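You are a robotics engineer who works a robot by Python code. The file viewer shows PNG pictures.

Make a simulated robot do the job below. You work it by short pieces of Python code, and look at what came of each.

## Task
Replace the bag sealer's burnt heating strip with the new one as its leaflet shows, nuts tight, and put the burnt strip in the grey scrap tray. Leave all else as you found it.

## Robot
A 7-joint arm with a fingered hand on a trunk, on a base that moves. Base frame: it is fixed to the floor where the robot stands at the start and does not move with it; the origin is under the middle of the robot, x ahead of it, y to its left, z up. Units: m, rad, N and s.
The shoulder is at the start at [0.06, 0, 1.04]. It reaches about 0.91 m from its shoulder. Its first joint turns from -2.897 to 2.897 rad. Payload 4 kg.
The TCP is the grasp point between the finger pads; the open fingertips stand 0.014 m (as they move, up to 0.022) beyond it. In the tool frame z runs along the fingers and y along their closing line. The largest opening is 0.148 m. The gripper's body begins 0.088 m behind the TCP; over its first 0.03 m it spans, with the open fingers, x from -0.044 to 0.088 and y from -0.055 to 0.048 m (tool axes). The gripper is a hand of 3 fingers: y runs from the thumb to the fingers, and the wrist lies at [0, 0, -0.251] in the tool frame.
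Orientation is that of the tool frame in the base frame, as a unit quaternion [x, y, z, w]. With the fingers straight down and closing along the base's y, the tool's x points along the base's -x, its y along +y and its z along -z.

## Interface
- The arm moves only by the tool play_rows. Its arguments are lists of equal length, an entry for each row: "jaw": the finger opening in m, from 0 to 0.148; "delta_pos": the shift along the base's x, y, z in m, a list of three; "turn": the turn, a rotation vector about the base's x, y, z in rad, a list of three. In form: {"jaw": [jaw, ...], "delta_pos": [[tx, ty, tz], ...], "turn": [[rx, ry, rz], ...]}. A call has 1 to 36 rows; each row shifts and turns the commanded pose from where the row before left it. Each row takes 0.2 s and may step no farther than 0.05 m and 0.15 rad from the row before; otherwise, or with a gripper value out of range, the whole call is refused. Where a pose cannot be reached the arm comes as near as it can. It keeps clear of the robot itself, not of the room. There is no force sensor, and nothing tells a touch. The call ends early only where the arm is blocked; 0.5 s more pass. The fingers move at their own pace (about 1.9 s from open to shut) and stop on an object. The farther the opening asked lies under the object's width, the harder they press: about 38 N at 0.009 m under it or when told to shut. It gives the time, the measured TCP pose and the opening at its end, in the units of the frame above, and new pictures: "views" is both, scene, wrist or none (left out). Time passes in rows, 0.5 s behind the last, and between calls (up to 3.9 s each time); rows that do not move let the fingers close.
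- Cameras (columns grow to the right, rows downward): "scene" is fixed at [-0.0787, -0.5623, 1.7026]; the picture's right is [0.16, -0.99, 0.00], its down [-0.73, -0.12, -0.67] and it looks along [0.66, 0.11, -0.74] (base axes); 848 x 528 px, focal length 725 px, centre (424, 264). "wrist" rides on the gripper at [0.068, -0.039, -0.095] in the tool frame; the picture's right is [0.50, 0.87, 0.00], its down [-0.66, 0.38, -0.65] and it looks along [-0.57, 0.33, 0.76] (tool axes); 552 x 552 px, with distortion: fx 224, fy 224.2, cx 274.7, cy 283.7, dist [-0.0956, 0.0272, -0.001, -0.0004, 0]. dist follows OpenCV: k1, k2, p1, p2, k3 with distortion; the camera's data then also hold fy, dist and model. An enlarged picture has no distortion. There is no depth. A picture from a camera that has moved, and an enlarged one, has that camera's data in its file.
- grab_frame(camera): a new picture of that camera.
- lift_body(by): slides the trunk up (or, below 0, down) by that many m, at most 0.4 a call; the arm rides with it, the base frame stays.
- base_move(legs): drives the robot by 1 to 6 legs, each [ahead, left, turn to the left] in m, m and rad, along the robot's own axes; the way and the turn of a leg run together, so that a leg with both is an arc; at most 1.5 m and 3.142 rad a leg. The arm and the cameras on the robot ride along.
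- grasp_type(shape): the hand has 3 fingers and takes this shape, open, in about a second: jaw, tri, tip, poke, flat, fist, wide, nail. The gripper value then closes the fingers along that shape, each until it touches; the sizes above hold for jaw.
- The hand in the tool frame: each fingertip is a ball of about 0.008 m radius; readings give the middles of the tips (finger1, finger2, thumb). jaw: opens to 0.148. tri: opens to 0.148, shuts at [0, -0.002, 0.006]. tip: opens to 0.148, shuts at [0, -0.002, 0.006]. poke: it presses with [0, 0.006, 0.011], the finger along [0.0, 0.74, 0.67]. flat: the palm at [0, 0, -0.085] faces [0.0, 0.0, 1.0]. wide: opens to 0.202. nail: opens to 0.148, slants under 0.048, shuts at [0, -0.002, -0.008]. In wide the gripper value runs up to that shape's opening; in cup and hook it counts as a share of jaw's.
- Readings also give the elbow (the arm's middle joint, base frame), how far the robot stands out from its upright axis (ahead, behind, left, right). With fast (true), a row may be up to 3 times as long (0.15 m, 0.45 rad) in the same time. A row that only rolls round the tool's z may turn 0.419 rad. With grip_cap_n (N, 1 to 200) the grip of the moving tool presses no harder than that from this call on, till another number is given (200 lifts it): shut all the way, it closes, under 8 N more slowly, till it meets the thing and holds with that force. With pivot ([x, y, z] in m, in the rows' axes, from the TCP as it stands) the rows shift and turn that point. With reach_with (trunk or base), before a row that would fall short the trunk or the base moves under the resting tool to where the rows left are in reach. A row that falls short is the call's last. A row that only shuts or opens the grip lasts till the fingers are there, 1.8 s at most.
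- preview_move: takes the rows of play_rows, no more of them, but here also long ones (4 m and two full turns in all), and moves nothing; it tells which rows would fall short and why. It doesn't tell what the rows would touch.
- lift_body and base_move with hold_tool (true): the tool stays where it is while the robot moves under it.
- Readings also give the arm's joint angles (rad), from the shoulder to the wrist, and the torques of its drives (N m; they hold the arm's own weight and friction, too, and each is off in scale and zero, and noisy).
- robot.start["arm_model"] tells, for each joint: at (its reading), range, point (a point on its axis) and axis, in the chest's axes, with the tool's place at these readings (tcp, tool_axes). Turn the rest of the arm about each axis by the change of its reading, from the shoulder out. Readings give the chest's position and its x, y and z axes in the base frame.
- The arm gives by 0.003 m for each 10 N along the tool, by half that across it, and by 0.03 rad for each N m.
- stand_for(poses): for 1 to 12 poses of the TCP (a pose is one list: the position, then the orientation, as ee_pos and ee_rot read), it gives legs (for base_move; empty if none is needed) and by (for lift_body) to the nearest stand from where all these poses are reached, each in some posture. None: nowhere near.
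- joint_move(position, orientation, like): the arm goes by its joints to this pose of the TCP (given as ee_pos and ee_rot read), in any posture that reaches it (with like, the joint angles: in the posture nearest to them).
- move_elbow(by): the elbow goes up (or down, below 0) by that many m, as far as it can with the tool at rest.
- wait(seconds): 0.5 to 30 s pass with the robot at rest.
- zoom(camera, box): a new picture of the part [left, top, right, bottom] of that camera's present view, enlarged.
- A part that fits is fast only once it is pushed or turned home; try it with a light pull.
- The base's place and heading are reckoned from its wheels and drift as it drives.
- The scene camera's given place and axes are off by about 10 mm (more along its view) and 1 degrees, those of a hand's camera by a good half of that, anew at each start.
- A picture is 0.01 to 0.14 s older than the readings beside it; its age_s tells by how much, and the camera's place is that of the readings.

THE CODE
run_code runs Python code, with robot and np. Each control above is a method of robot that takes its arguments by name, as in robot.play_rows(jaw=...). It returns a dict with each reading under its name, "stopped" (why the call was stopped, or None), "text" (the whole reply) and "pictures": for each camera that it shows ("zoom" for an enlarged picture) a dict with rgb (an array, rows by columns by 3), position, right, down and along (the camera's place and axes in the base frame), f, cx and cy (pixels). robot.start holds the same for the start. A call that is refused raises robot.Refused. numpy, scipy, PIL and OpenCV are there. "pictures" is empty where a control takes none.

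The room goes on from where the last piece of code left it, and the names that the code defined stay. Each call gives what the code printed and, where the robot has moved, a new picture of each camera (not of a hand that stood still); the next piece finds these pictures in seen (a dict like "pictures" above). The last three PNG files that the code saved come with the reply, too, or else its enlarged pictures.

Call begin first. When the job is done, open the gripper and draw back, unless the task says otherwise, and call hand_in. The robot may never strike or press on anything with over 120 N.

Request:
begin()

```text
The code runs in /workdir/runs/start0.
clock: 0.0
ee_pos: [0.2141, -0.2956, 1.0868]
ee_rot: [0.0, 1.0, 0.001, 0.0]
grip_width: 0.148
shape: jaw
fingertips: [[0.0712, 0.041, 0.0064], [-0.0709, 0.0408, 0.0066], [0.0005, -0.0816, 0.0054]]
joint angles: [-0.318, -0.281, -1.178, 1.885, -0.265, 1.374, -2.365]
joint torques: [-0.49, 1.24, 1.94, -6.47, -0.11, -0.04, -0.04]
elbow: [-0.0043, -0.056, 1.3679]
trunk travel left (down, up): [-0.475, 0.115]
robot x, y, heading: [0.0024, 0.0037, 0.001]
stands out: [0.297, 0.285, 0.331, 0.386]
chest position: [0.0, 0.0009, 1.04]
chest axes: [[1.0, 0.0, 0.0], [0.0, 1.0, 0.0], [0.0, 0.0, 1.0]]
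at 0 s; pictures: scene, wrist
```

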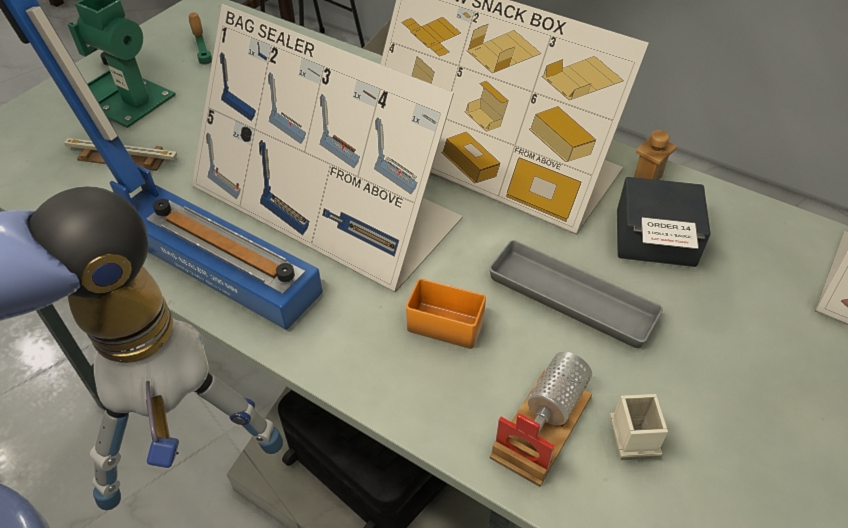

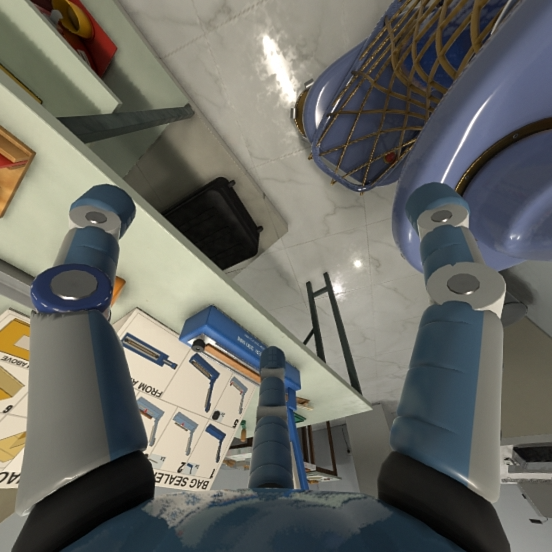

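```python
from PIL import Image
import json
def save(p,name):
    Image.fromarray(np.asarray(p['rgb']).astype('uint8')).save(name)
r=robot.zoom(camera='scene',box=[185,0,455,290]); save(r['pictures']['zoom'],'a.png'); print(r['text'])
r=robot.zoom(camera='scene',box=[100,160,340,340]); save(r['pictures']['zoom'],'b.png')
r=robot.zoom(camera='scene',box=[40,100,200,200]); save(r['pictures']['zoom'],'c.png')
print({k:(v if k not in('pictures',) else list(v)) for k,v in robot.start.items()})
```

```text
1.82 times; it has an f, cx and cy of its own
{'stopped': None, 'text': 'clock: 0.0\nee_pos: [0.2141, -0.2956, 1.0868]\nee_rot: [0.0, 1.0, 0.001, 0.0]\ngrip_width: 0.148\nshape: jaw\nfingertips: [[0.0712, 0.041, 0.0064], [-0.0709, 0.0408, 0.0066], [0.0005, -0.0816, 0.0054]]\njoint angles: [-0.318, -0.281, -1.178, 1.885, -0.265, 1.374, -2.365]\njoint torques: [-0.49, 1.24, 1.94, -6.47, -0.11, -0.04, -0.04]\nelbow: [-0.0043, -0.056, 1.3679]\ntrunk travel left (down, up): [-0.475, 0.115]\nrobot x, y, heading: [0.0024, 0.0037, 0.001]\nstands out: [0.297, 0.285, 0.331, 0.386]\nchest position: [0.0, 0.0009, 1.04]\nchest axes: [[1.0, 0.0, 0.0], [0.0, 1.0, 0.0], [0.0, 0.0, 1.0]]', 'clock': 0.0, 'ee_pos': [0.2141, -0.2956, 1.0868], 'ee_rot': [0.0, 1.0, 0.001, 0.0], 'grip_width': 0.148, 'shape': 'jaw', 'fingertips': [[0.0712, 0.041, 0.0064], [-0.0709, 0.0408, 0.0066], [0.0005, -0.0816, 0.0054]], 'joint angles': [-0.318, -0.281, -1.178, 1.885, -0.265, 1.374, -2.365], 'joint torques': [-0.49, 1.24, 1.94, -6.47, -0.11, -0.04, -0.04], 'elbow': [-0.0043, -0.056, 1.3679], 'trunk travel left (down, up)': [-0.475, 0.115], 'robot x, y, heading': [0.0024, 0.0037, 0.001], 'stands out': [0.297, 0.285, 0.331, 0.386], 'chest position': [0.0, 0.0009, 1.04], 'chest axes': [[1.0, 0.0, 0.0], [0.0, 1.0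, 0.0], [0.0, 0.0, 1.0]], 'pictures': ['scene', 'wrist'], 'arm_model': {'at': [-0.31678, -0.28117, -1.1788, 1.88548, -0.26459, 1.37288, -2.36527], 'range': [[-2.86234, 2.86234], [-1.46608, 2.05949], [-2.56563, 2.56563], [0.03491, 2.56563], [-2.86234, 2.86234], [-2.00713, 2.00713], [-3.00197, 3.00197]], 'point': [[0.06, 0.0, -0.1617], [0.06, 0.0, 0.0002], [0.0334, -0.0087, 0.0972], [-0.0054, -0.057, 0.3275], [0.0637, -0.141, 0.3417], [0.2148, -0.2949, 0.2984], [0.2148, -0.2949, 0.2284]], 'axis': [[0.0, 0.0, -1.0], [-0.3115, 0.9502, 0.0], [-0.2636, -0.0864, 0.9607], [0.7247, 0.6396, 0.2564], [0.687, -0.6996, -0.1965], [0.7135, 0.7007, 0.0], [0.0, 0.0, -1.0]], 'slides': [False, False, False, False, False, False, False], 'tcp': [0.2148, -0.2949, 0.0478], 'tool_axes': [[-1.0, -0.0001, 0.0], [-0.0001, 1.0, 0.0], [0.0, 0.0, -1.0]]}}
at 0 s; pictures: a.png, b.png, c.png
```

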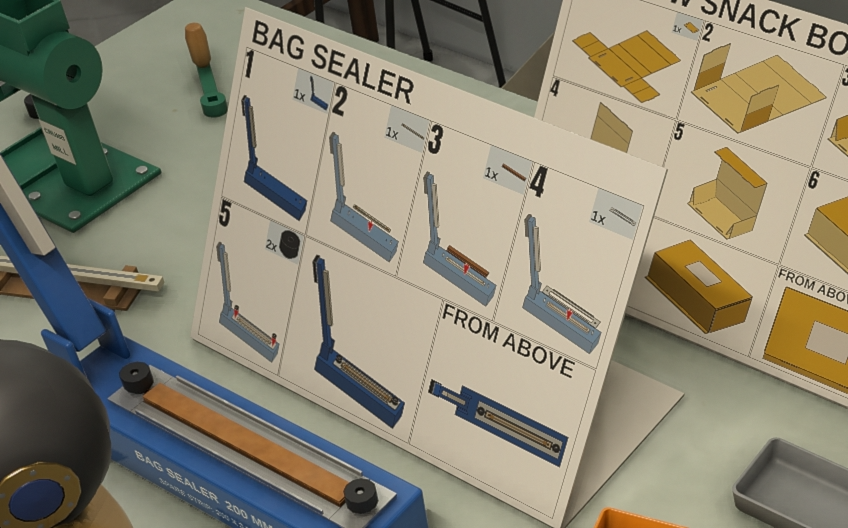

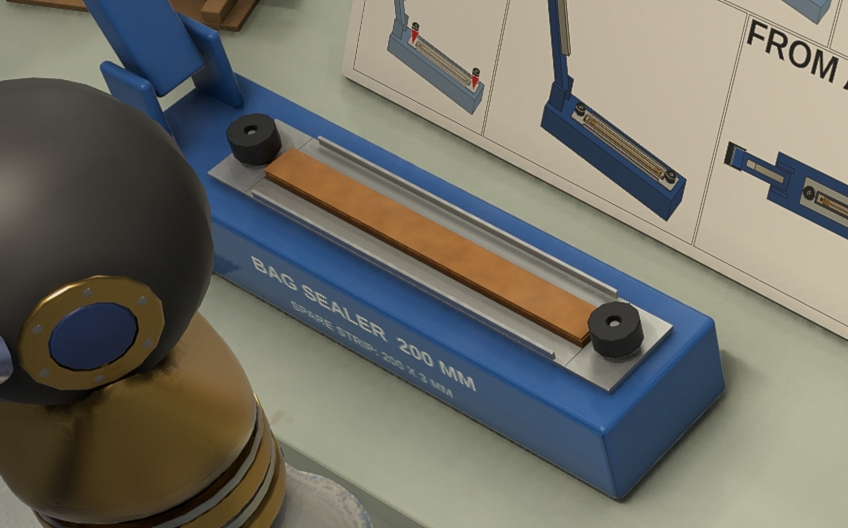

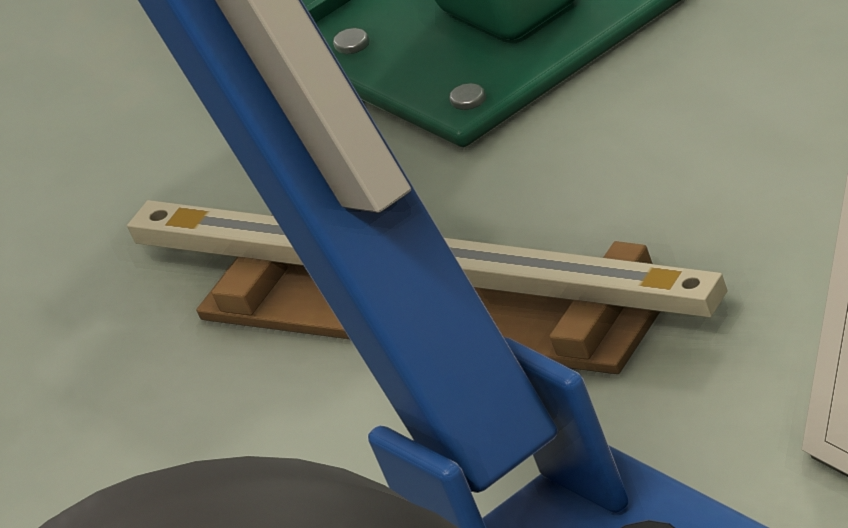

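```python
def zoom(cam,box,name=None):
    r=robot.zoom(camera=cam,box=[int(b) for b in box]); p=r['pictures']['zoom']
    if name: save(p,name)
    return p
zoom('scene',[205,25,346,150],'a.png')
zoom('scene',[305,75,446,205],'b.png')
zoom('scene',[190,110,330,240],'c.png')
```

```text
at 0 s; pictures: a.png, b.png, c.png
```

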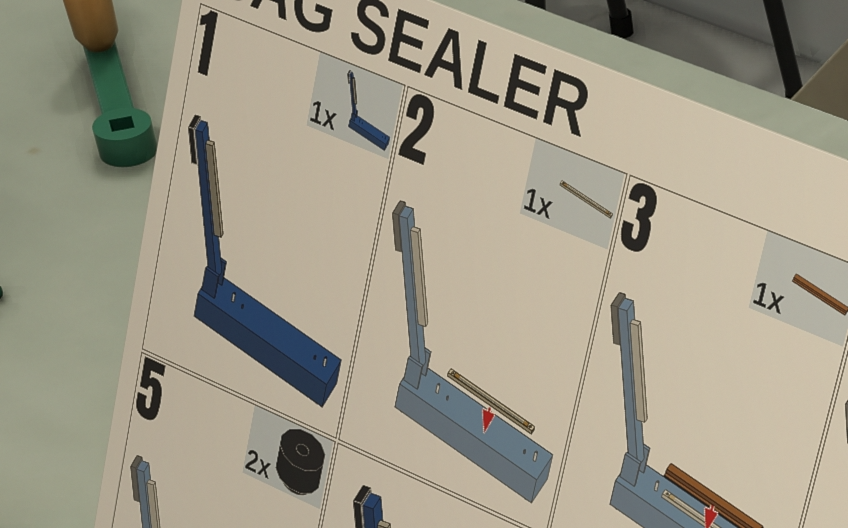

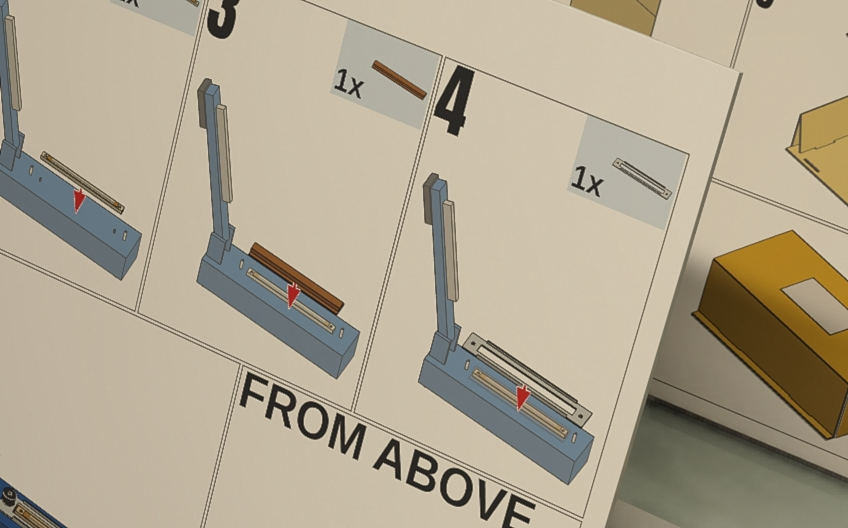

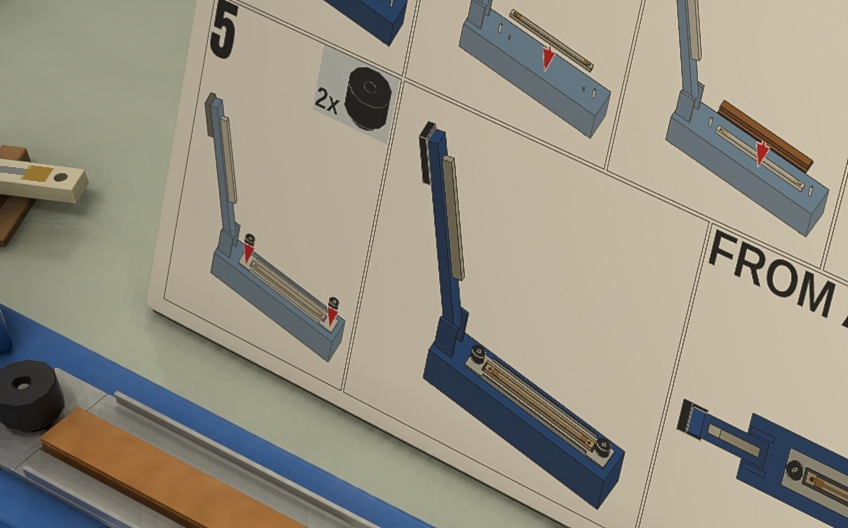

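```python
zoom('scene',[305,185,425,265],'a.png')
zoom('scene',[140,185,240,255],'b.png')
zoom('scene',[230,235,330,305],'c.png')
```

```text
at 0 s; pictures: a.png, b.png, c.png
```

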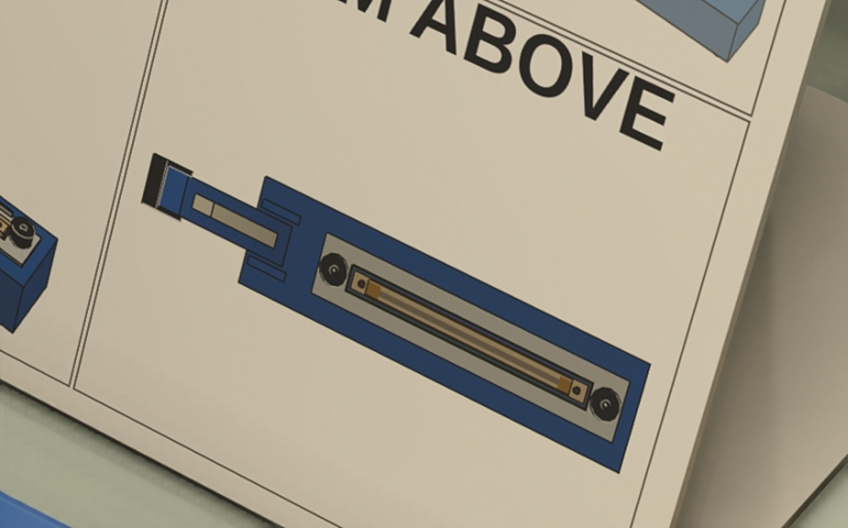

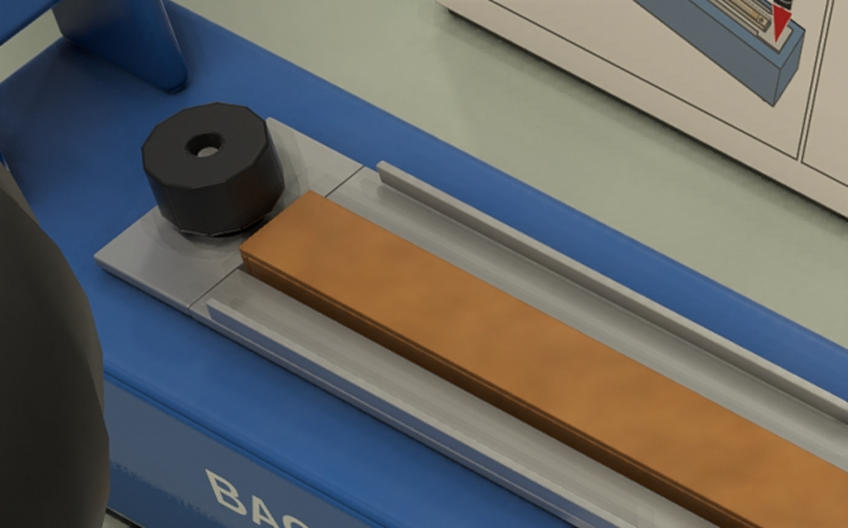

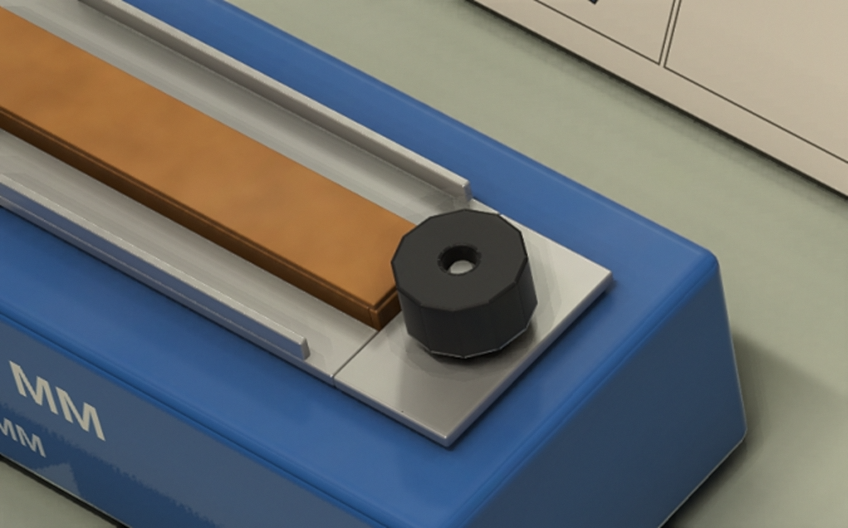

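```python
import cv2
from scipy.spatial.transform import Rotation as Rot
np.set_printoptions(precision=4,suppress=True,linewidth=150)
for c in ('scene','wrist'):
    print(c,{k:v for k,v in robot.start['pictures'][c].items() if k!='rgb'})
def camR(p): return np.array([p['right'],p['down'],p['along']],float).T
def ray(p,uv):
    u,v=uv
    if p.get('dist') is not None:
        K=np.array([[p['f'],0,p['cx']],[0,p.get('fy',p['f']),p['cy']],[0,0,1.]])
        x,y=cv2.undistortPointsIter(np.array([[[u,v]]],float),K,np.array(p['dist'],float),None,None,(3,100,1e-10))[0,0]
    else:
        x=(u-p['cx'])/p['f']; y=(v-p['cy'])/p.get('fy',p['f'])
    d=camR(p)@np.array([x,y,1.]); return np.array(p['position'],float), d/np.linalg.norm(d)
def onz(p,uv,z):
    o,d=ray(p,uv); return o+d*(z-o[2])/d[2]
def proj(p,X):
    X=np.atleast_2d(np.array(X,float))
    c=(X-np.array(p['position']))@np.linalg.inv(camR(p)).T
    K=np.array([[p['f'],0,p['cx']],[0,p.get('fy',p['f']),p['cy']],[0,0,1.]])
    d=np.array(p['dist'],float) if p.get('dist') is not None else np.zeros(5)
    return cv2.projectPoints(c,np.zeros(3),np.zeros(3),K,d)[0][:,0,:]
def tri(obs):
    A=np.zeros((3,3));b=np.zeros(3);rs=[]
    for p,uv in obs:
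        o,d=ray(p,uv);M=np.eye(3)-np.outer(d,d);A+=M;b+=M@o;rs.append((o,M))
    X=np.linalg.solve(A,b); return X,[round(float(np.linalg.norm(M@(X-o))),4) for o,M in rs]
S0=robot.start['pictures']['scene'];W0=robot.start['pictures']['wrist']
print(tri([(S0,(285,270)),(W0,(199,345))]))
print(tri([(S0,(397,290)),(W0,(137,308))]))
z=zoom('wrist',[140,280,330,440],'a.png');print({k:v for k,v in z.items() if k!='rgb'})
```

```text
scene {'position': array([-0.0787, -0.5623,  1.7026]), 'right': array([ 0.1628, -0.9867,  0.    ]), 'down': array([-0.7343, -0.1212, -0.6679]), 'along': array([ 0.659 ,  0.1088, -0.7442]), 'f': 725.3, 'cx': 424.0, 'cy': 264.0, 'age_s': 0.124}
wrist {'position': array([ 0.148 , -0.3337,  1.1822]), 'right': array([-0.5022,  0.8648,  0.0001]), 'down': array([0.6545, 0.3799, 0.6537]), 'along': array([ 0.5653,  0.3283, -0.7568]), 'f': 224.0, 'cx': 274.7, 'cy': 283.7, 'fy': 224.2, 'dist': array([-0.0956,  0.0272, -0.001 , -0.0004,  0.    ]), 'model': 'radial', 'age_s': 0.038}
(array([ 0.5543, -0.2665,  0.9335]), [0.0083, 0.0083])
(array([ 0.5969, -0.4133,  0.8676]), [0.0058, 0.0058])
{'position': array([ 0.148 , -0.3337,  1.1822]), 'right': array([-0.5022,  0.8648,  0.0001]), 'down': array([0.6545, 0.3799, 0.6537]), 'along': array([ 0.5653,  0.3283, -0.7568]), 'f': 609.9, 'cx': 393.3, 'cy': 52.5, 'age_s': 0.038}
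at 0 s; pictures: a.png
```

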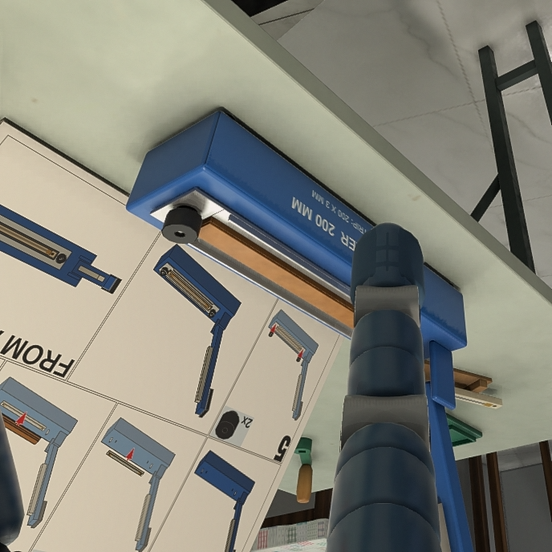

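```python
for n,uv,z in [('nutR',(285,270),.935),('nutL',(161,205),.935),('corner bottom',(287,329),.86),('corner top',(283,311),.915),('corner far top',(319,268),.915),('hinge',(140,180),.95),('armtop',(10,0),1.15),
 ('newL',(68,141),.89),('newR',(175,153),.89),('trayA',(513,240),.88),('trayB',(662,308),.88),('trayC',(643,343),.88),('trayD',(489,272),.88),
 ('orange',(447,300),.90),('leafL',(193,187),.86),('leafR',(395,291),.86),('leafTL',(222,4),1.1),('leafTR',(453,92),1.1),('edge1',(287,385),.86),('edge2',(530,528),.86),('mill',(125,125),.86),('mill2',(175,93),.86),('grater',(545,485),.86)]:
    print(n,onz(S0,uv,z))
Image.fromarray(S0['rgb']).resize((1696,1056),Image.LANCZOS).save('a.png')
```

```text
nutR [ 0.5578 -0.2583  0.935 ]
nutL [ 0.6553 -0.0322  0.935 ]
corner bottom [ 0.5107 -0.2644  0.86  ]
corner top [ 0.5012 -0.2695  0.915 ]
corner far top [ 0.5862 -0.298   0.915 ]
hinge [0.6891 0.0124 0.95  ]
armtop [0.8403 0.2274 1.15  ]
newL [0.8275 0.228  0.89  ]
newR [0.8269 0.0277 0.89  ]
trayA [ 0.7225 -0.5717  0.88  ]
trayB [ 0.6214 -0.7954  0.88  ]
trayC [ 0.5538 -0.766   0.88  ]
trayD [ 0.6497 -0.5415  0.88  ]
orange [ 0.5694 -0.4885  0.9   ]
leafL [ 0.7787 -0.0168  0.86  ]
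leafR [ 0.6062 -0.4048  0.86  ]
leafTL [ 0.9681 -0.0525  1.1   ]
leafTR [ 0.785  -0.4614  1.1   ]
edge1 [ 0.4193 -0.2915  0.86  ]
edge2 [ 0.2759 -0.6302  0.86  ]
mill [0.9231 0.1744 0.86  ]
mill2 [1.036  0.1214 0.86  ]
grater [ 0.3324 -0.6448  0.86  ]
at 0 s; pictures: a.png
```

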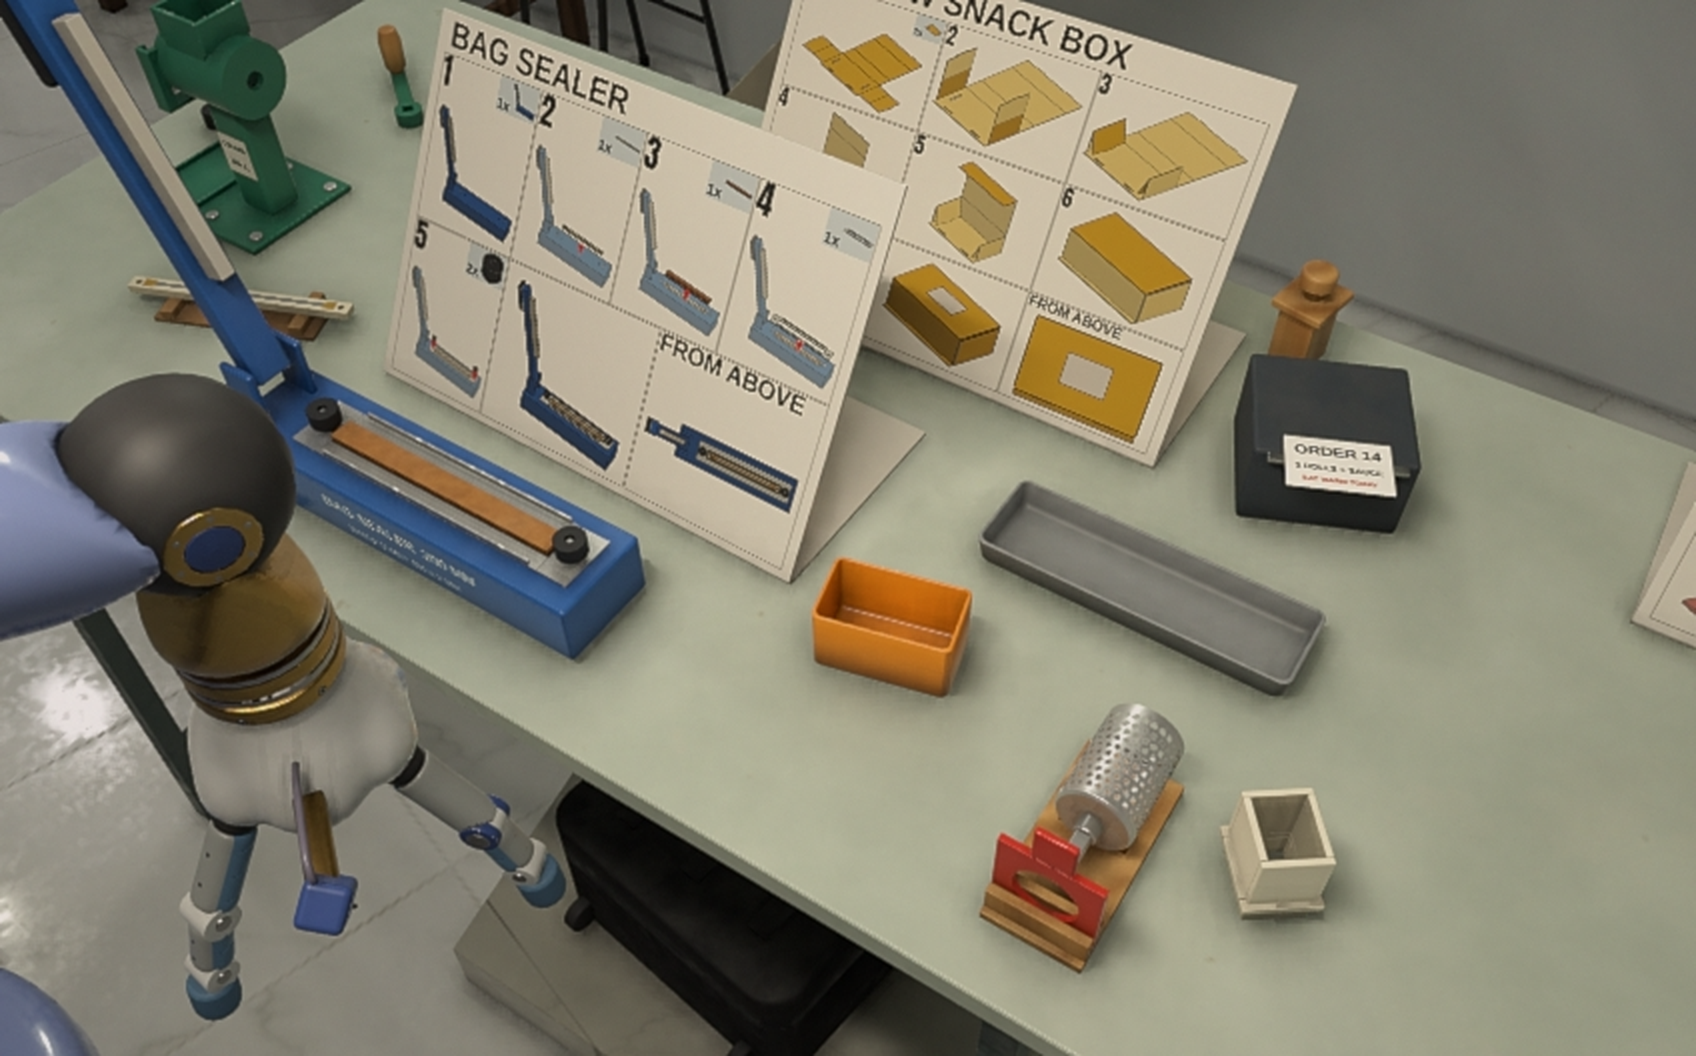

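```python
ST=dict(robot.start)
def upd(r):
    global ST
    if 'ee_pos' in r: ST=r
    if r.get('stopped'): print('STOPPED:',r['stopped'])
    return r
def P(): return np.array(ST['ee_pos'],float)
def R(): return Rot.from_quat(ST['ee_rot'])
def down(yaw_y_deg):
    a=np.radians(yaw_y_deg); y=np.array([np.cos(a),np.sin(a),0]); z=np.array([0,0,-1.]); x=np.cross(y,z)
    return Rot.from_matrix(np.array([x,y,z]).T)
def yaw():
    y=R().as_matrix()[:,1]; return np.degrees(np.arctan2(y[1],y[0]))
def show():
    print('t',ST['clock'],'pos',P(),'yaw %.2f'%yaw(),'z',R().as_matrix()[:,2],'w',ST['grip_width'],'q',ST['joint angles'],'elb',ST['elbow'])
def pose(p,Rr): return list(map(float,p))+list(map(float,Rr.as_quat()))
r=upd(robot.lift_body(by=0.09)); print(r['text'])
for ps in ([pose([.558,-.258,.93],down(-23)),pose([.655,-.032,.93],down(-23))],
           [pose([.558,-.258,.93],down(-23)),pose([.655,-.032,.93],down(-23)),pose([.64,-.67,.88],down(-23))],
           [pose([.558,-.258,.93],down(-23)),pose([.655,-.032,.93],down(-23)),pose([.83,.13,.88],down(0))],
           [pose([.558,-.258,.93],down(-23)),pose([.64,-.67,.88],down(-23)),pose([.83,.13,.88],down(0))]):
    print(robot.stand_for(poses=ps)['text'])
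for uv in [(228,470),(283,410),(290,462),(400,527)]: print(onz(S0,uv,0),onz(S0,uv,.2))
for uv in [(360,395),(322,355),(190,110),(232,182),(260,250)]: print(uv,onz(W0,uv,0))
for uv in [(372,407),(200,272),(0,80),(250,310)]: print('edge',uv,onz(W0,uv,0.86))
```

```text
clock: 1.7
ee_pos: [0.2146, -0.2948, 1.1772]
ee_rot: [0.0, 1.0, 0.001, 0.0]
grip_width: 0.148
shape: jaw
fingertips: [[0.0712, 0.041, 0.0064], [-0.0709, 0.0408, 0.0066], [0.0005, -0.0816, 0.0054]]
joint angles: [-0.312, -0.279, -1.176, 1.887, -0.264, 1.372, -2.367]
joint torques: [-0.11, 0.73, 2.21, -6.86, -0.12, 0.05, 0.0]
elbow: [-0.0069, -0.0572, 1.4572]
trunk travel left (down, up): [-0.565, 0.025]
robot x, y, heading: [0.0024, 0.0037, 0.001]
stands out: [0.297, 0.285, 0.331, 0.386]
chest position: [-0.0003, 0.0004, 1.1288]
chest axes: [[1.0, 0.0, 0.0001], [0.0, 1.0, 0.0], [-0.0001, 0.0, 1.0]]
legs: [[0.075, 0.0, 0.0]]
by: 0.0
legs: [[0.15, -0.3, 0.0]]
by: 0.0
legs: [[0.3, 0.0, 0.0]]
by: 0.0
legs: [[0.225, -0.15, 0.0]]
by: 0.0
[ 0.6623  0.0594 -0.    ] [ 0.5753 -0.0136  0.2   ]
[ 0.8505 -0.0271  0.    ] [ 0.7414 -0.0899  0.2   ]
[ 0.7087 -0.0882  0.    ] [ 0.6162 -0.1439  0.2   ]
[ 0.5899 -0.394   0.    ] [ 0.5114 -0.4138  0.2   ]
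(360, 395) [2.1327 2.1077 0.    ]
(322, 355) [1.5972 1.0448 0.    ]
(190, 110) [ 0.3568 -0.6363  0.    ]
(232, 182) [ 0.5495 -0.3516  0.    ]
(260, 250) [ 0.8388 -0.0376  0.    ]
edge (372, 407) [0.7537 0.4644 0.86  ]
edge (200, 272) [ 0.4331 -0.3268  0.86  ]
edge (0, 80) [ 0.2848 -0.6044  0.86  ]
edge (250, 310) [ 0.4787 -0.2022  0.86  ]
at 2 s; pictures: scene, wrist
```

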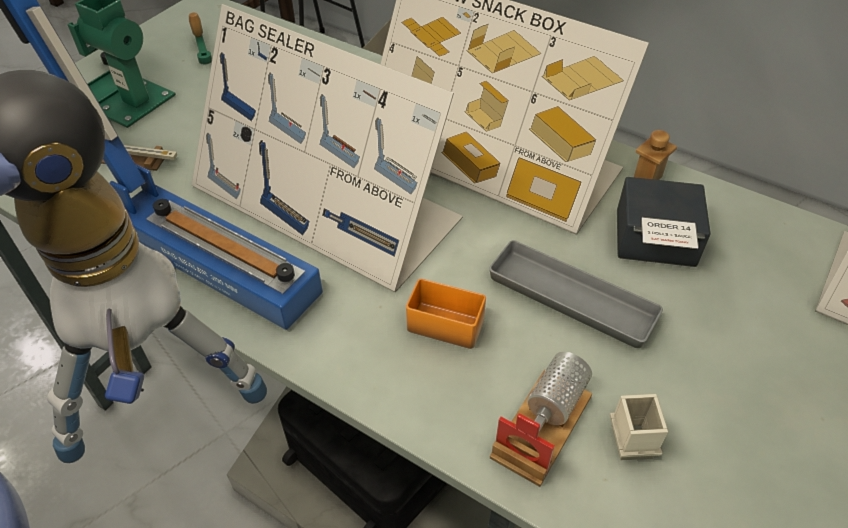

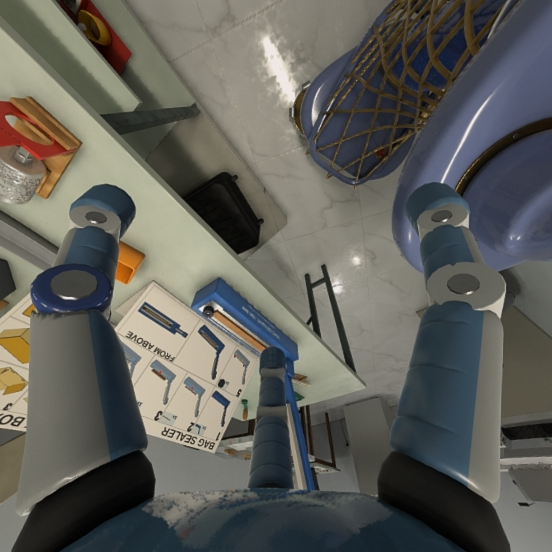

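```python
JAW=0.148
def rows_to(p0,R0,p1,R1,step=0.04,rstep=0.13,nmin=1):
    dp=np.array(p1,float)-p0; rv=(R1*R0.inv()).as_rotvec()
    n=int(max(nmin,np.ceil(np.linalg.norm(dp)/step-1e-9),np.ceil(np.linalg.norm(rv)/rstep-1e-9)))
    return [list(dp/n)]*n,[list(rv/n)]*n
def play(dps,rvs,jaw=None,views='none',**kw):
    global JAW
    if jaw is None: jaw=JAW
    js=list(jaw) if np.ndim(jaw) else [jaw]*len(dps)
    r=None
    for i in range(0,len(dps),36):
        last=i+36>=len(dps)
        r=upd(robot.play_rows(jaw=[float(j) for j in js[i:i+36]],delta_pos=[[float(a) for a in d] for d in dps[i:i+36]],turn=[[float(a) for a in d] for d in rvs[i:i+36]],views=views if last else 'none',**kw))
        if r.get('stopped'): break
    JAW=js[-1]
    return r
def go(p,Rr=None,step=0.04,rstep=0.13,jaw=None,**kw):
    if Rr is None: Rr=R()
    d,t=rows_to(P(),R(),p,Rr,step,rstep)
    return play(d,t,jaw,**kw)
def grab(cam='wrist'):
    return robot.grab_frame(camera=cam)['pictures'][cam]
V={}
r=go([0.40,-0.25,1.18],down(90)); print(r['text']); V['a']=grab(); save(V['a'],'a.png')
r=go([0.44,-0.05,1.18],down(60)); show(); V['b']=grab(); save(V['b'],'b.png')
```

```text
clock: 3.2
ee_pos: [0.3991, -0.2523, 1.1806]
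ee_rot: [0.0, 1.0, 0.001, 0.0]
grip_width: 0.148
shape: jaw
fingertips: [[0.0712, 0.041, 0.0064], [-0.0709, 0.0408, 0.0066], [0.0005, -0.0816, 0.0054]]
joint angles: [-0.271, 0.363, -1.183, 1.566, 0.339, 1.442, -2.505]
joint torques: [-0.9, -8.93, -2.9, -6.16, -0.14, -0.11, -0.08]
elbow: [0.2001, 0.0036, 1.4376]
joints allow a turn about the tool's z of: [6.109, -0.524]
trunk travel left (down, up): [-0.565, 0.025]
robot x, y, heading: [0.0024, 0.0037, 0.001]
stands out: [0.482, 0.285, 0.331, 0.342]
chest position: [-0.0004, 0.0004, 1.1288]
chest axes: [[1.0, 0.0, 0.0001], [0.0, 1.0, 0.0], [-0.0001, 0.0, 1.0]]
t 4.9 pos [ 0.4404 -0.0478  1.1804] yaw 59.98 z [-0.0016 -0.0058 -1.    ] w 0.148 q [-1.105, 0.342, -1.511, 1.712, 0.34, 1.415, -1.503] elb [0.144, 0.0877, 1.4458]
at 5 s; pictures: scene, wrist, a.png, b.png
```

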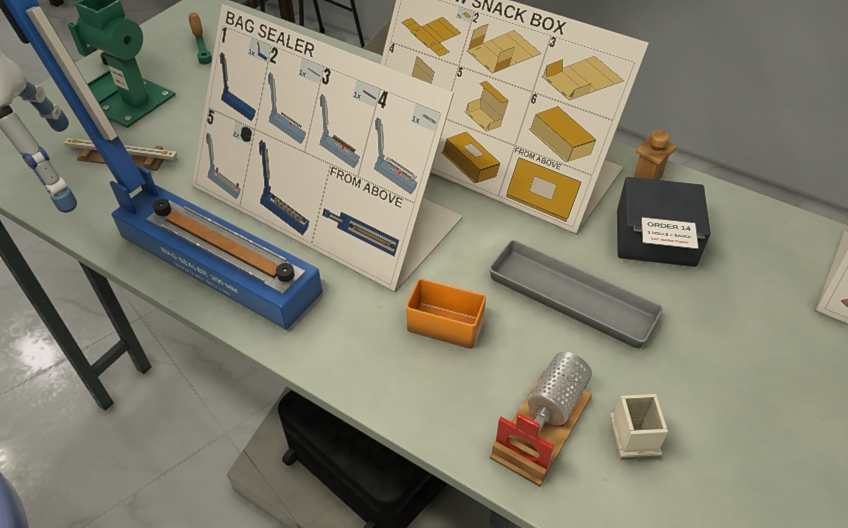

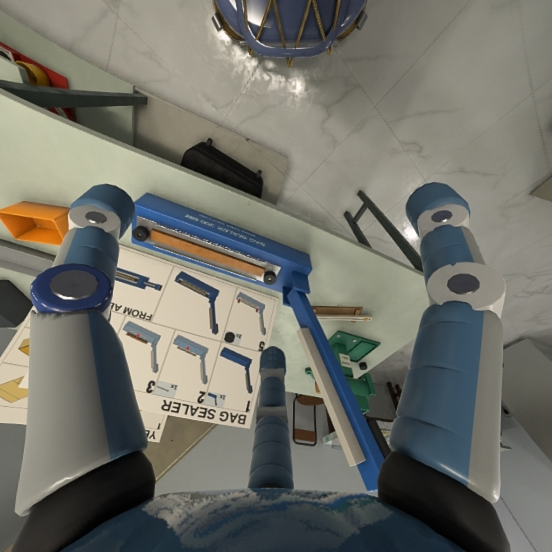

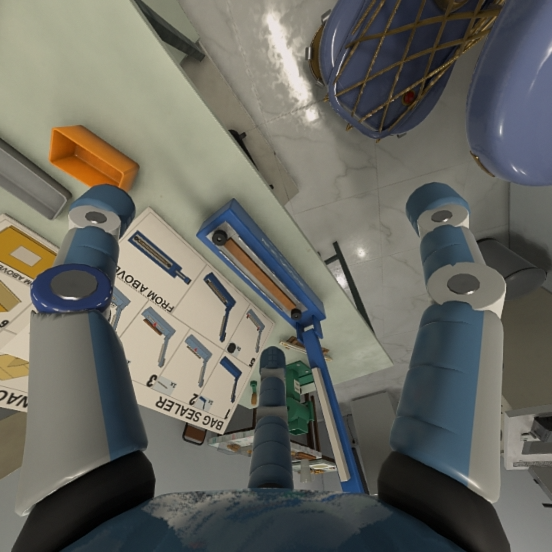

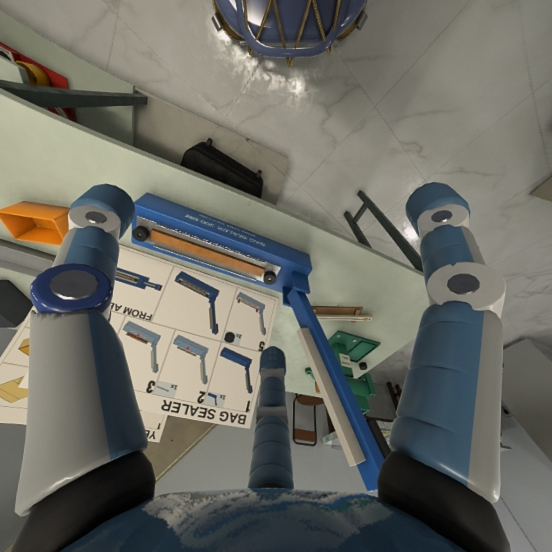

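```python
V['bz']=zoom('wrist',[240,230,400,390])
Rt=Rot.from_rotvec([0,-0.55,0])*down(60)
r=go([0.47,-0.05,1.24],Rt); show(); V['c']=grab(); save(V['c'],'a.png')
r=go([0.47,0.2,1.24],Rot.from_rotvec([0,-0.45,0])*down(55)); show(); V['d']=grab(); save(V['d'],'b.png')
V['dz']=zoom('wrist',[130,150,330,350],'c.png')
```

```text
t 6.3 pos [ 0.472  -0.0501  1.2414] yaw 63.69 z [ 0.5239 -0.0014 -0.8518] w 0.148 q [-1.784, 0.421, -2.288, 1.948, 0.653, 1.035, -1.731] elb [0.0617, 0.1189, 1.4487]
t 8.2 pos [0.4675 0.1995 1.239 ] yaw 57.81 z [ 0.4357  0.0017 -0.9001] w 0.148 q [-1.801, 0.745, -1.951, 1.696, 0.756, 1.285, -1.103] elb [0.0443, 0.2219, 1.3865]
at 8 s; pictures: scene, wrist, a.png, b.png, c.png
```

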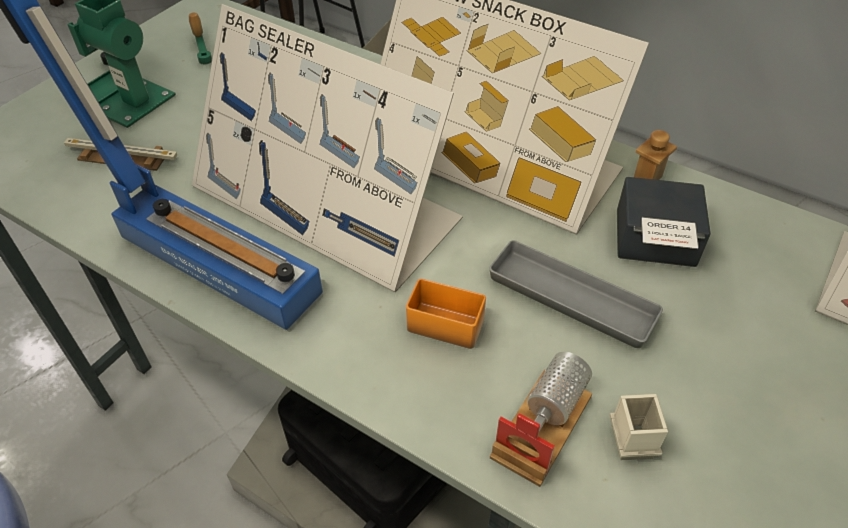

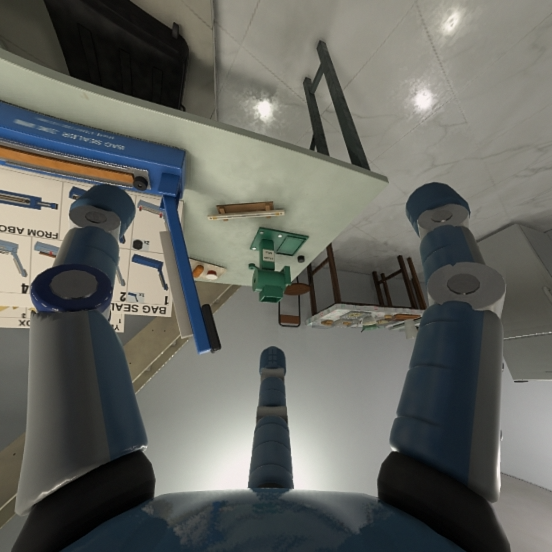

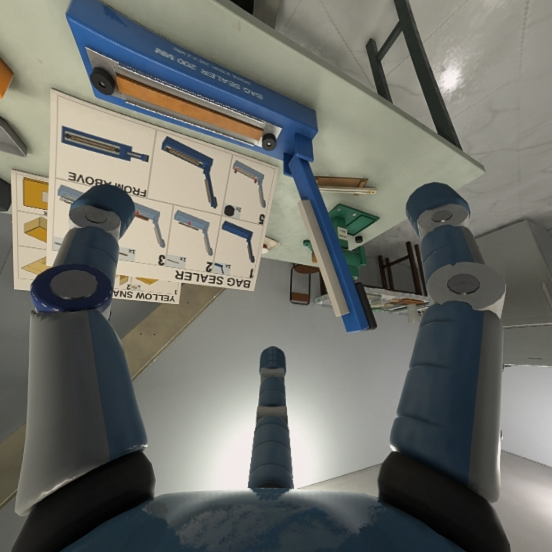

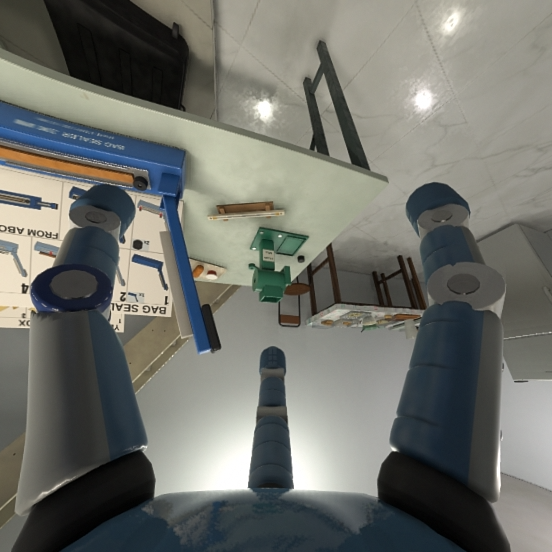

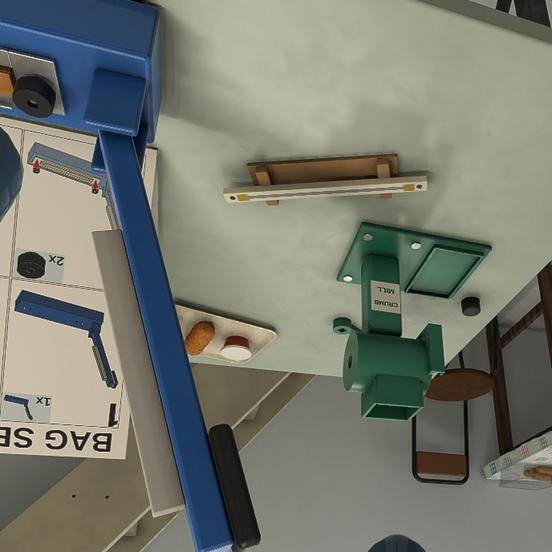

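```python
print('lever top front',tri([(V['c'],(347,332)),(V['d'],(198,354))]))
print('lever top back',tri([(V['c'],(376,326)),(V['d'],(220,348))]))
print('pad low',tri([(V['c'],(299,202)),(V['d'],(160,232))]))
print('nutL',tri([(V['a'],(296,314)),(V['b'],(269,278)),(V['c'],(269,143)),(V['d'],(140,183))]))
print('nutR',tri([(V['a'],(219,238)),(V['b'],(141,234)),(V['c'],(102,83))]))
print('newL hole',tri([(V['dz'],(419,186)),(V['c'],(373,191)),(V['b'],(370,318))]))
for zz in (.87,.88,.89):
    print(onz(V['dz'],(419,186),zz),onz(V['dz'],(231,198),zz),onz(S0,(69.5,140.5),zz),onz(S0,(170.5,153.5),zz))
print('table corner',tri([(V['c'],(485,167)),(V['d'],(388,179)),(V['a'],(392,367))]))
print('leaf TL',tri([(V['c'],(254,291)),(V['b'],(250,428))]))
print('leaf BL',tri([(V['c'],(281,166)),(V['d'],(171,200))]))
print('mill top',tri([(V['dz'],(420,419)),(V['c'],(367,265))]))
```

```text
lever top front (array([0.7062, 0.0603, 1.2487]), [0.0008, 0.0008])
lever top back (array([0.6904, 0.1005, 1.2424]), [0.0013, 0.0013])
pad low (array([ 0.6599, -0.012 ,  1.0444]), [0.0004, 0.0004])
nutL (array([ 0.6363, -0.0607,  0.9406]), [0.0007, 0.0011, 0.0004, 0.0004])
nutR (array([ 0.5395, -0.2795,  0.9415]), [0.0003, 0.0021, 0.0022])
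newL hole (array([0.8191, 0.2037, 0.8871]), [0.0022, 0.0036, 0.0025])
[0.8421 0.2036 0.87  ] [0.8364 0.0049 0.87  ] [0.8516 0.2455 0.87  ] [0.8466 0.0496 0.87  ]
[0.8306 0.2036 0.88  ] [0.825  0.0097 0.88  ] [0.8404 0.2358 0.88  ] [0.8355 0.0422 0.88  ]
[0.8191 0.2037 0.89  ] [0.8136 0.0144 0.89  ] [0.8293 0.2261 0.89  ] [0.8244 0.0349 0.89  ]
table corner (array([0.7628, 0.4694, 0.8597]), [0.0088, 0.0054, 0.0135])
leaf TL (array([ 1.0135, -0.1143,  1.0964]), [0.0012, 0.0012])
leaf BL (array([ 0.7097, -0.0387,  0.917 ]), [0.0001, 0.0001])
mill top (array([0.8864, 0.1866, 1.087 ]), [0.0232, 0.0232])
at 8 s; pictures: none, as the robot has not moved
```

```python
go([0.42,0.0,1.22],down(50)); 
go([0.36,-0.12,1.2],down(20)); show()
r=upd(robot.base_move(legs=[[0.15,-0.17,-0.41]])); print(r['text'])
```

```text
t 11.3 pos [ 0.3593 -0.1205  1.2003] yaw 20.20 z [-0.0039 -0.0021 -1.    ] w 0.148 q [-1.23, 0.459, -2.014, 1.854, 0.407, 1.506, -1.21] elb [0.1364, 0.1178, 1.4388]
clock: 13.4
ee_pos: [0.3939, -0.4474, 1.1994]
ee_rot: [0.726, 0.687, -0.004, -0.002]
grip_width: 0.148
shape: jaw
fingertips: [[0.0712, 0.041, 0.0064], [-0.0709, 0.0408, 0.0066], [0.0005, -0.0816, 0.0054]]
joint angles: [-1.23, 0.461, -2.014, 1.852, 0.407, 1.506, -1.21]
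joint torques: [-0.75, -3.32, -3.44, -6.02, -0.08, -0.05, -0.06]
elbow: [0.2834, -0.1424, 1.4417]
trunk travel left (down, up): [-0.566, 0.024]
robot x, y, heading: [0.1094, -0.1918, -0.413]
stands out: [0.434, 0.313, 0.331, 0.326]
chest position: [0.1121, -0.1946, 1.1308]
chest axes: [[0.9173, -0.3982, 0.0002], [0.3982, 0.9173, -0.0003], [0.0, 0.0003, 1.0]]
at 13 s; pictures: scene, wrist
```

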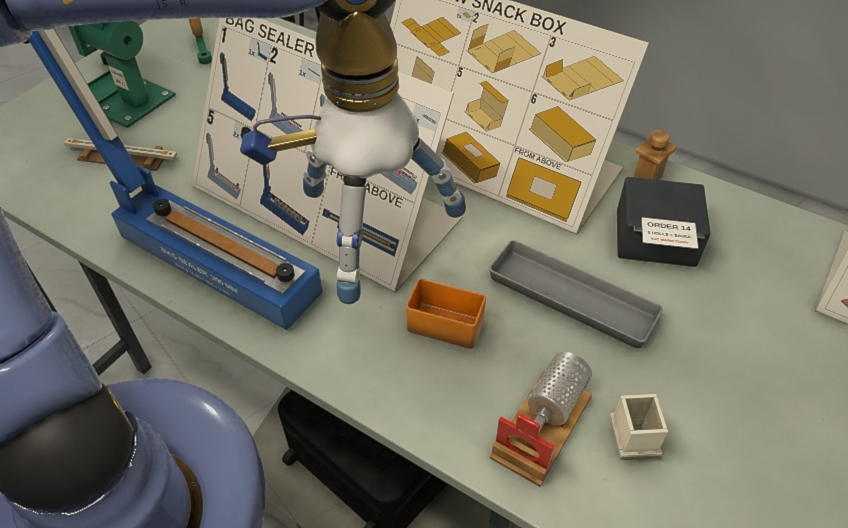

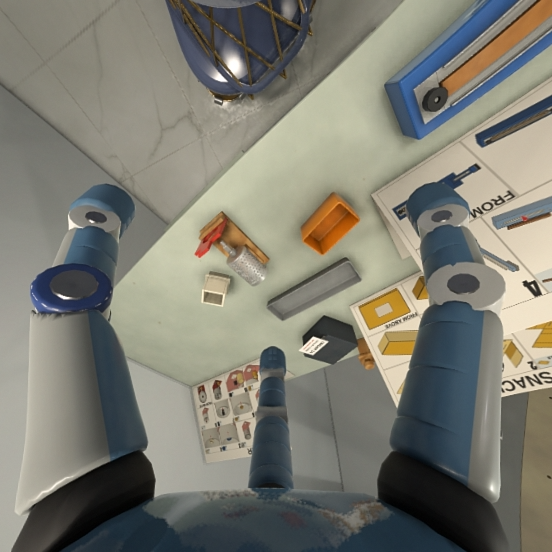

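```python
r=upd(robot.base_move(legs=[[0.055,0,0]])); print(r['text'])
go([0.45,-0.42,1.08],down(-23)); show()
def preview(p,Rr,jaw=None):
    rv=(Rr*R().inv()).as_rotvec()
    return robot.preview_move(jaw=[JAW if jaw is None else jaw],delta_pos=[list(map(float,np.array(p)-P()))],turn=[list(map(float,rv))])['text']
print(preview([0.62,-0.69,0.88],down(-23)))
ims=[]
for sh in ['jaw','tri','tip','nail']:
    upd(robot.grasp_type(shape=sh))
    row=[]
    for w in (0.045,0.025):
        play([[0,0,0]],[[0,0,0]],jaw=w)
        print(sh,w,ST['grip_width'],ST['fingertips'])
        c=proj(S0,P()+[0.02,0.025,0.06])[0]
        row.append(cv2.resize(zoom('scene',[c[0]-120,c[1]-100,c[0]+120,c[1]+100])['rgb'],(424,264)))
    ims.append(np.vstack(row))
Image.fromarray(np.hstack(ims)).save('a.png')
```

```text
clock: 14.7
ee_pos: [0.4434, -0.4696, 1.2005]
ee_rot: [0.726, 0.687, -0.004, -0.002]
grip_width: 0.148
shape: jaw
fingertips: [[0.0712, 0.041, 0.0064], [-0.0709, 0.0408, 0.0066], [0.0005, -0.0816, 0.0054]]
joint angles: [-1.23, 0.461, -2.014, 1.852, 0.407, 1.506, -1.21]
joint torques: [-0.28, -3.54, -2.95, -6.26, -0.15, 0.08, -0.01]
elbow: [0.3353, -0.1654, 1.4365]
trunk travel left (down, up): [-0.566, 0.024]
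robot x, y, heading: [0.1626, -0.2176, -0.412]
stands out: [0.434, 0.347, 0.331, 0.327]
chest position: [0.1626, -0.2156, 1.1301]
chest axes: [[0.9169, -0.3991, -0.0004], [0.3991, 0.9169, -0.0001], [0.0004, -0.0001, 1.0]]
t 16.1 pos [ 0.4509 -0.4186  1.0808] yaw -23.00 z [-0.0039 -0.005  -1.    ] w 0.148 q [-1.286, 0.66, -1.936, 2.229, 0.642, 1.251, -0.97] elb [0.3691, -0.1125, 1.4049]
every row is in reach
fingertips at the last pose, as now bent (base frame): [[0.685, -0.642, 0.874], [0.629, -0.772, 0.873], [0.544, -0.659, 0.873]]
jaw 0.045 0.0447 [[0.0235, 0.0141, 0.0056], [-0.0246, 0.0142, 0.005], [-0.001, -0.0319, 0.0061]]
jaw 0.025 0.0245 [[0.0165, 0.0086, 0.0046], [-0.0158, 0.0094, 0.0048], [-0.0001, -0.0195, 0.0069]]
tri 0.045 0.0448 [[0.0246, 0.015, 0.0057], [-0.0246, 0.0156, 0.006], [0.0006, -0.0305, 0.0053]]
tri 0.025 0.0246 [[0.0182, 0.0103, 0.0061], [-0.0172, 0.0098, 0.0057], [0.0, -0.0203, 0.0055]]
tip 0.045 0.0457 [[0.0257, 0.0152, 0.0049], [-0.0251, 0.0149, 0.006], [0.0, -0.0307, 0.0063]]
tip 0.025 0.0248 [[0.015, 0.0089, 0.0049], [-0.0149, 0.0093, 0.0054], [0.0003, -0.0185, 0.0048]]
nail 0.045 0.0398 [[0.0215, 0.0129, -0.0105], [-0.0223, 0.0131, -0.0102], [-0.0001, -0.03, -0.007]]
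nail 0.025 0.0227 [[0.0151, 0.0086, -0.0094], [-0.0147, 0.0086, -0.0082], [0.0009, -0.02, -0.0091]]
at 35 s; pictures: scene, wrist, a.png
```

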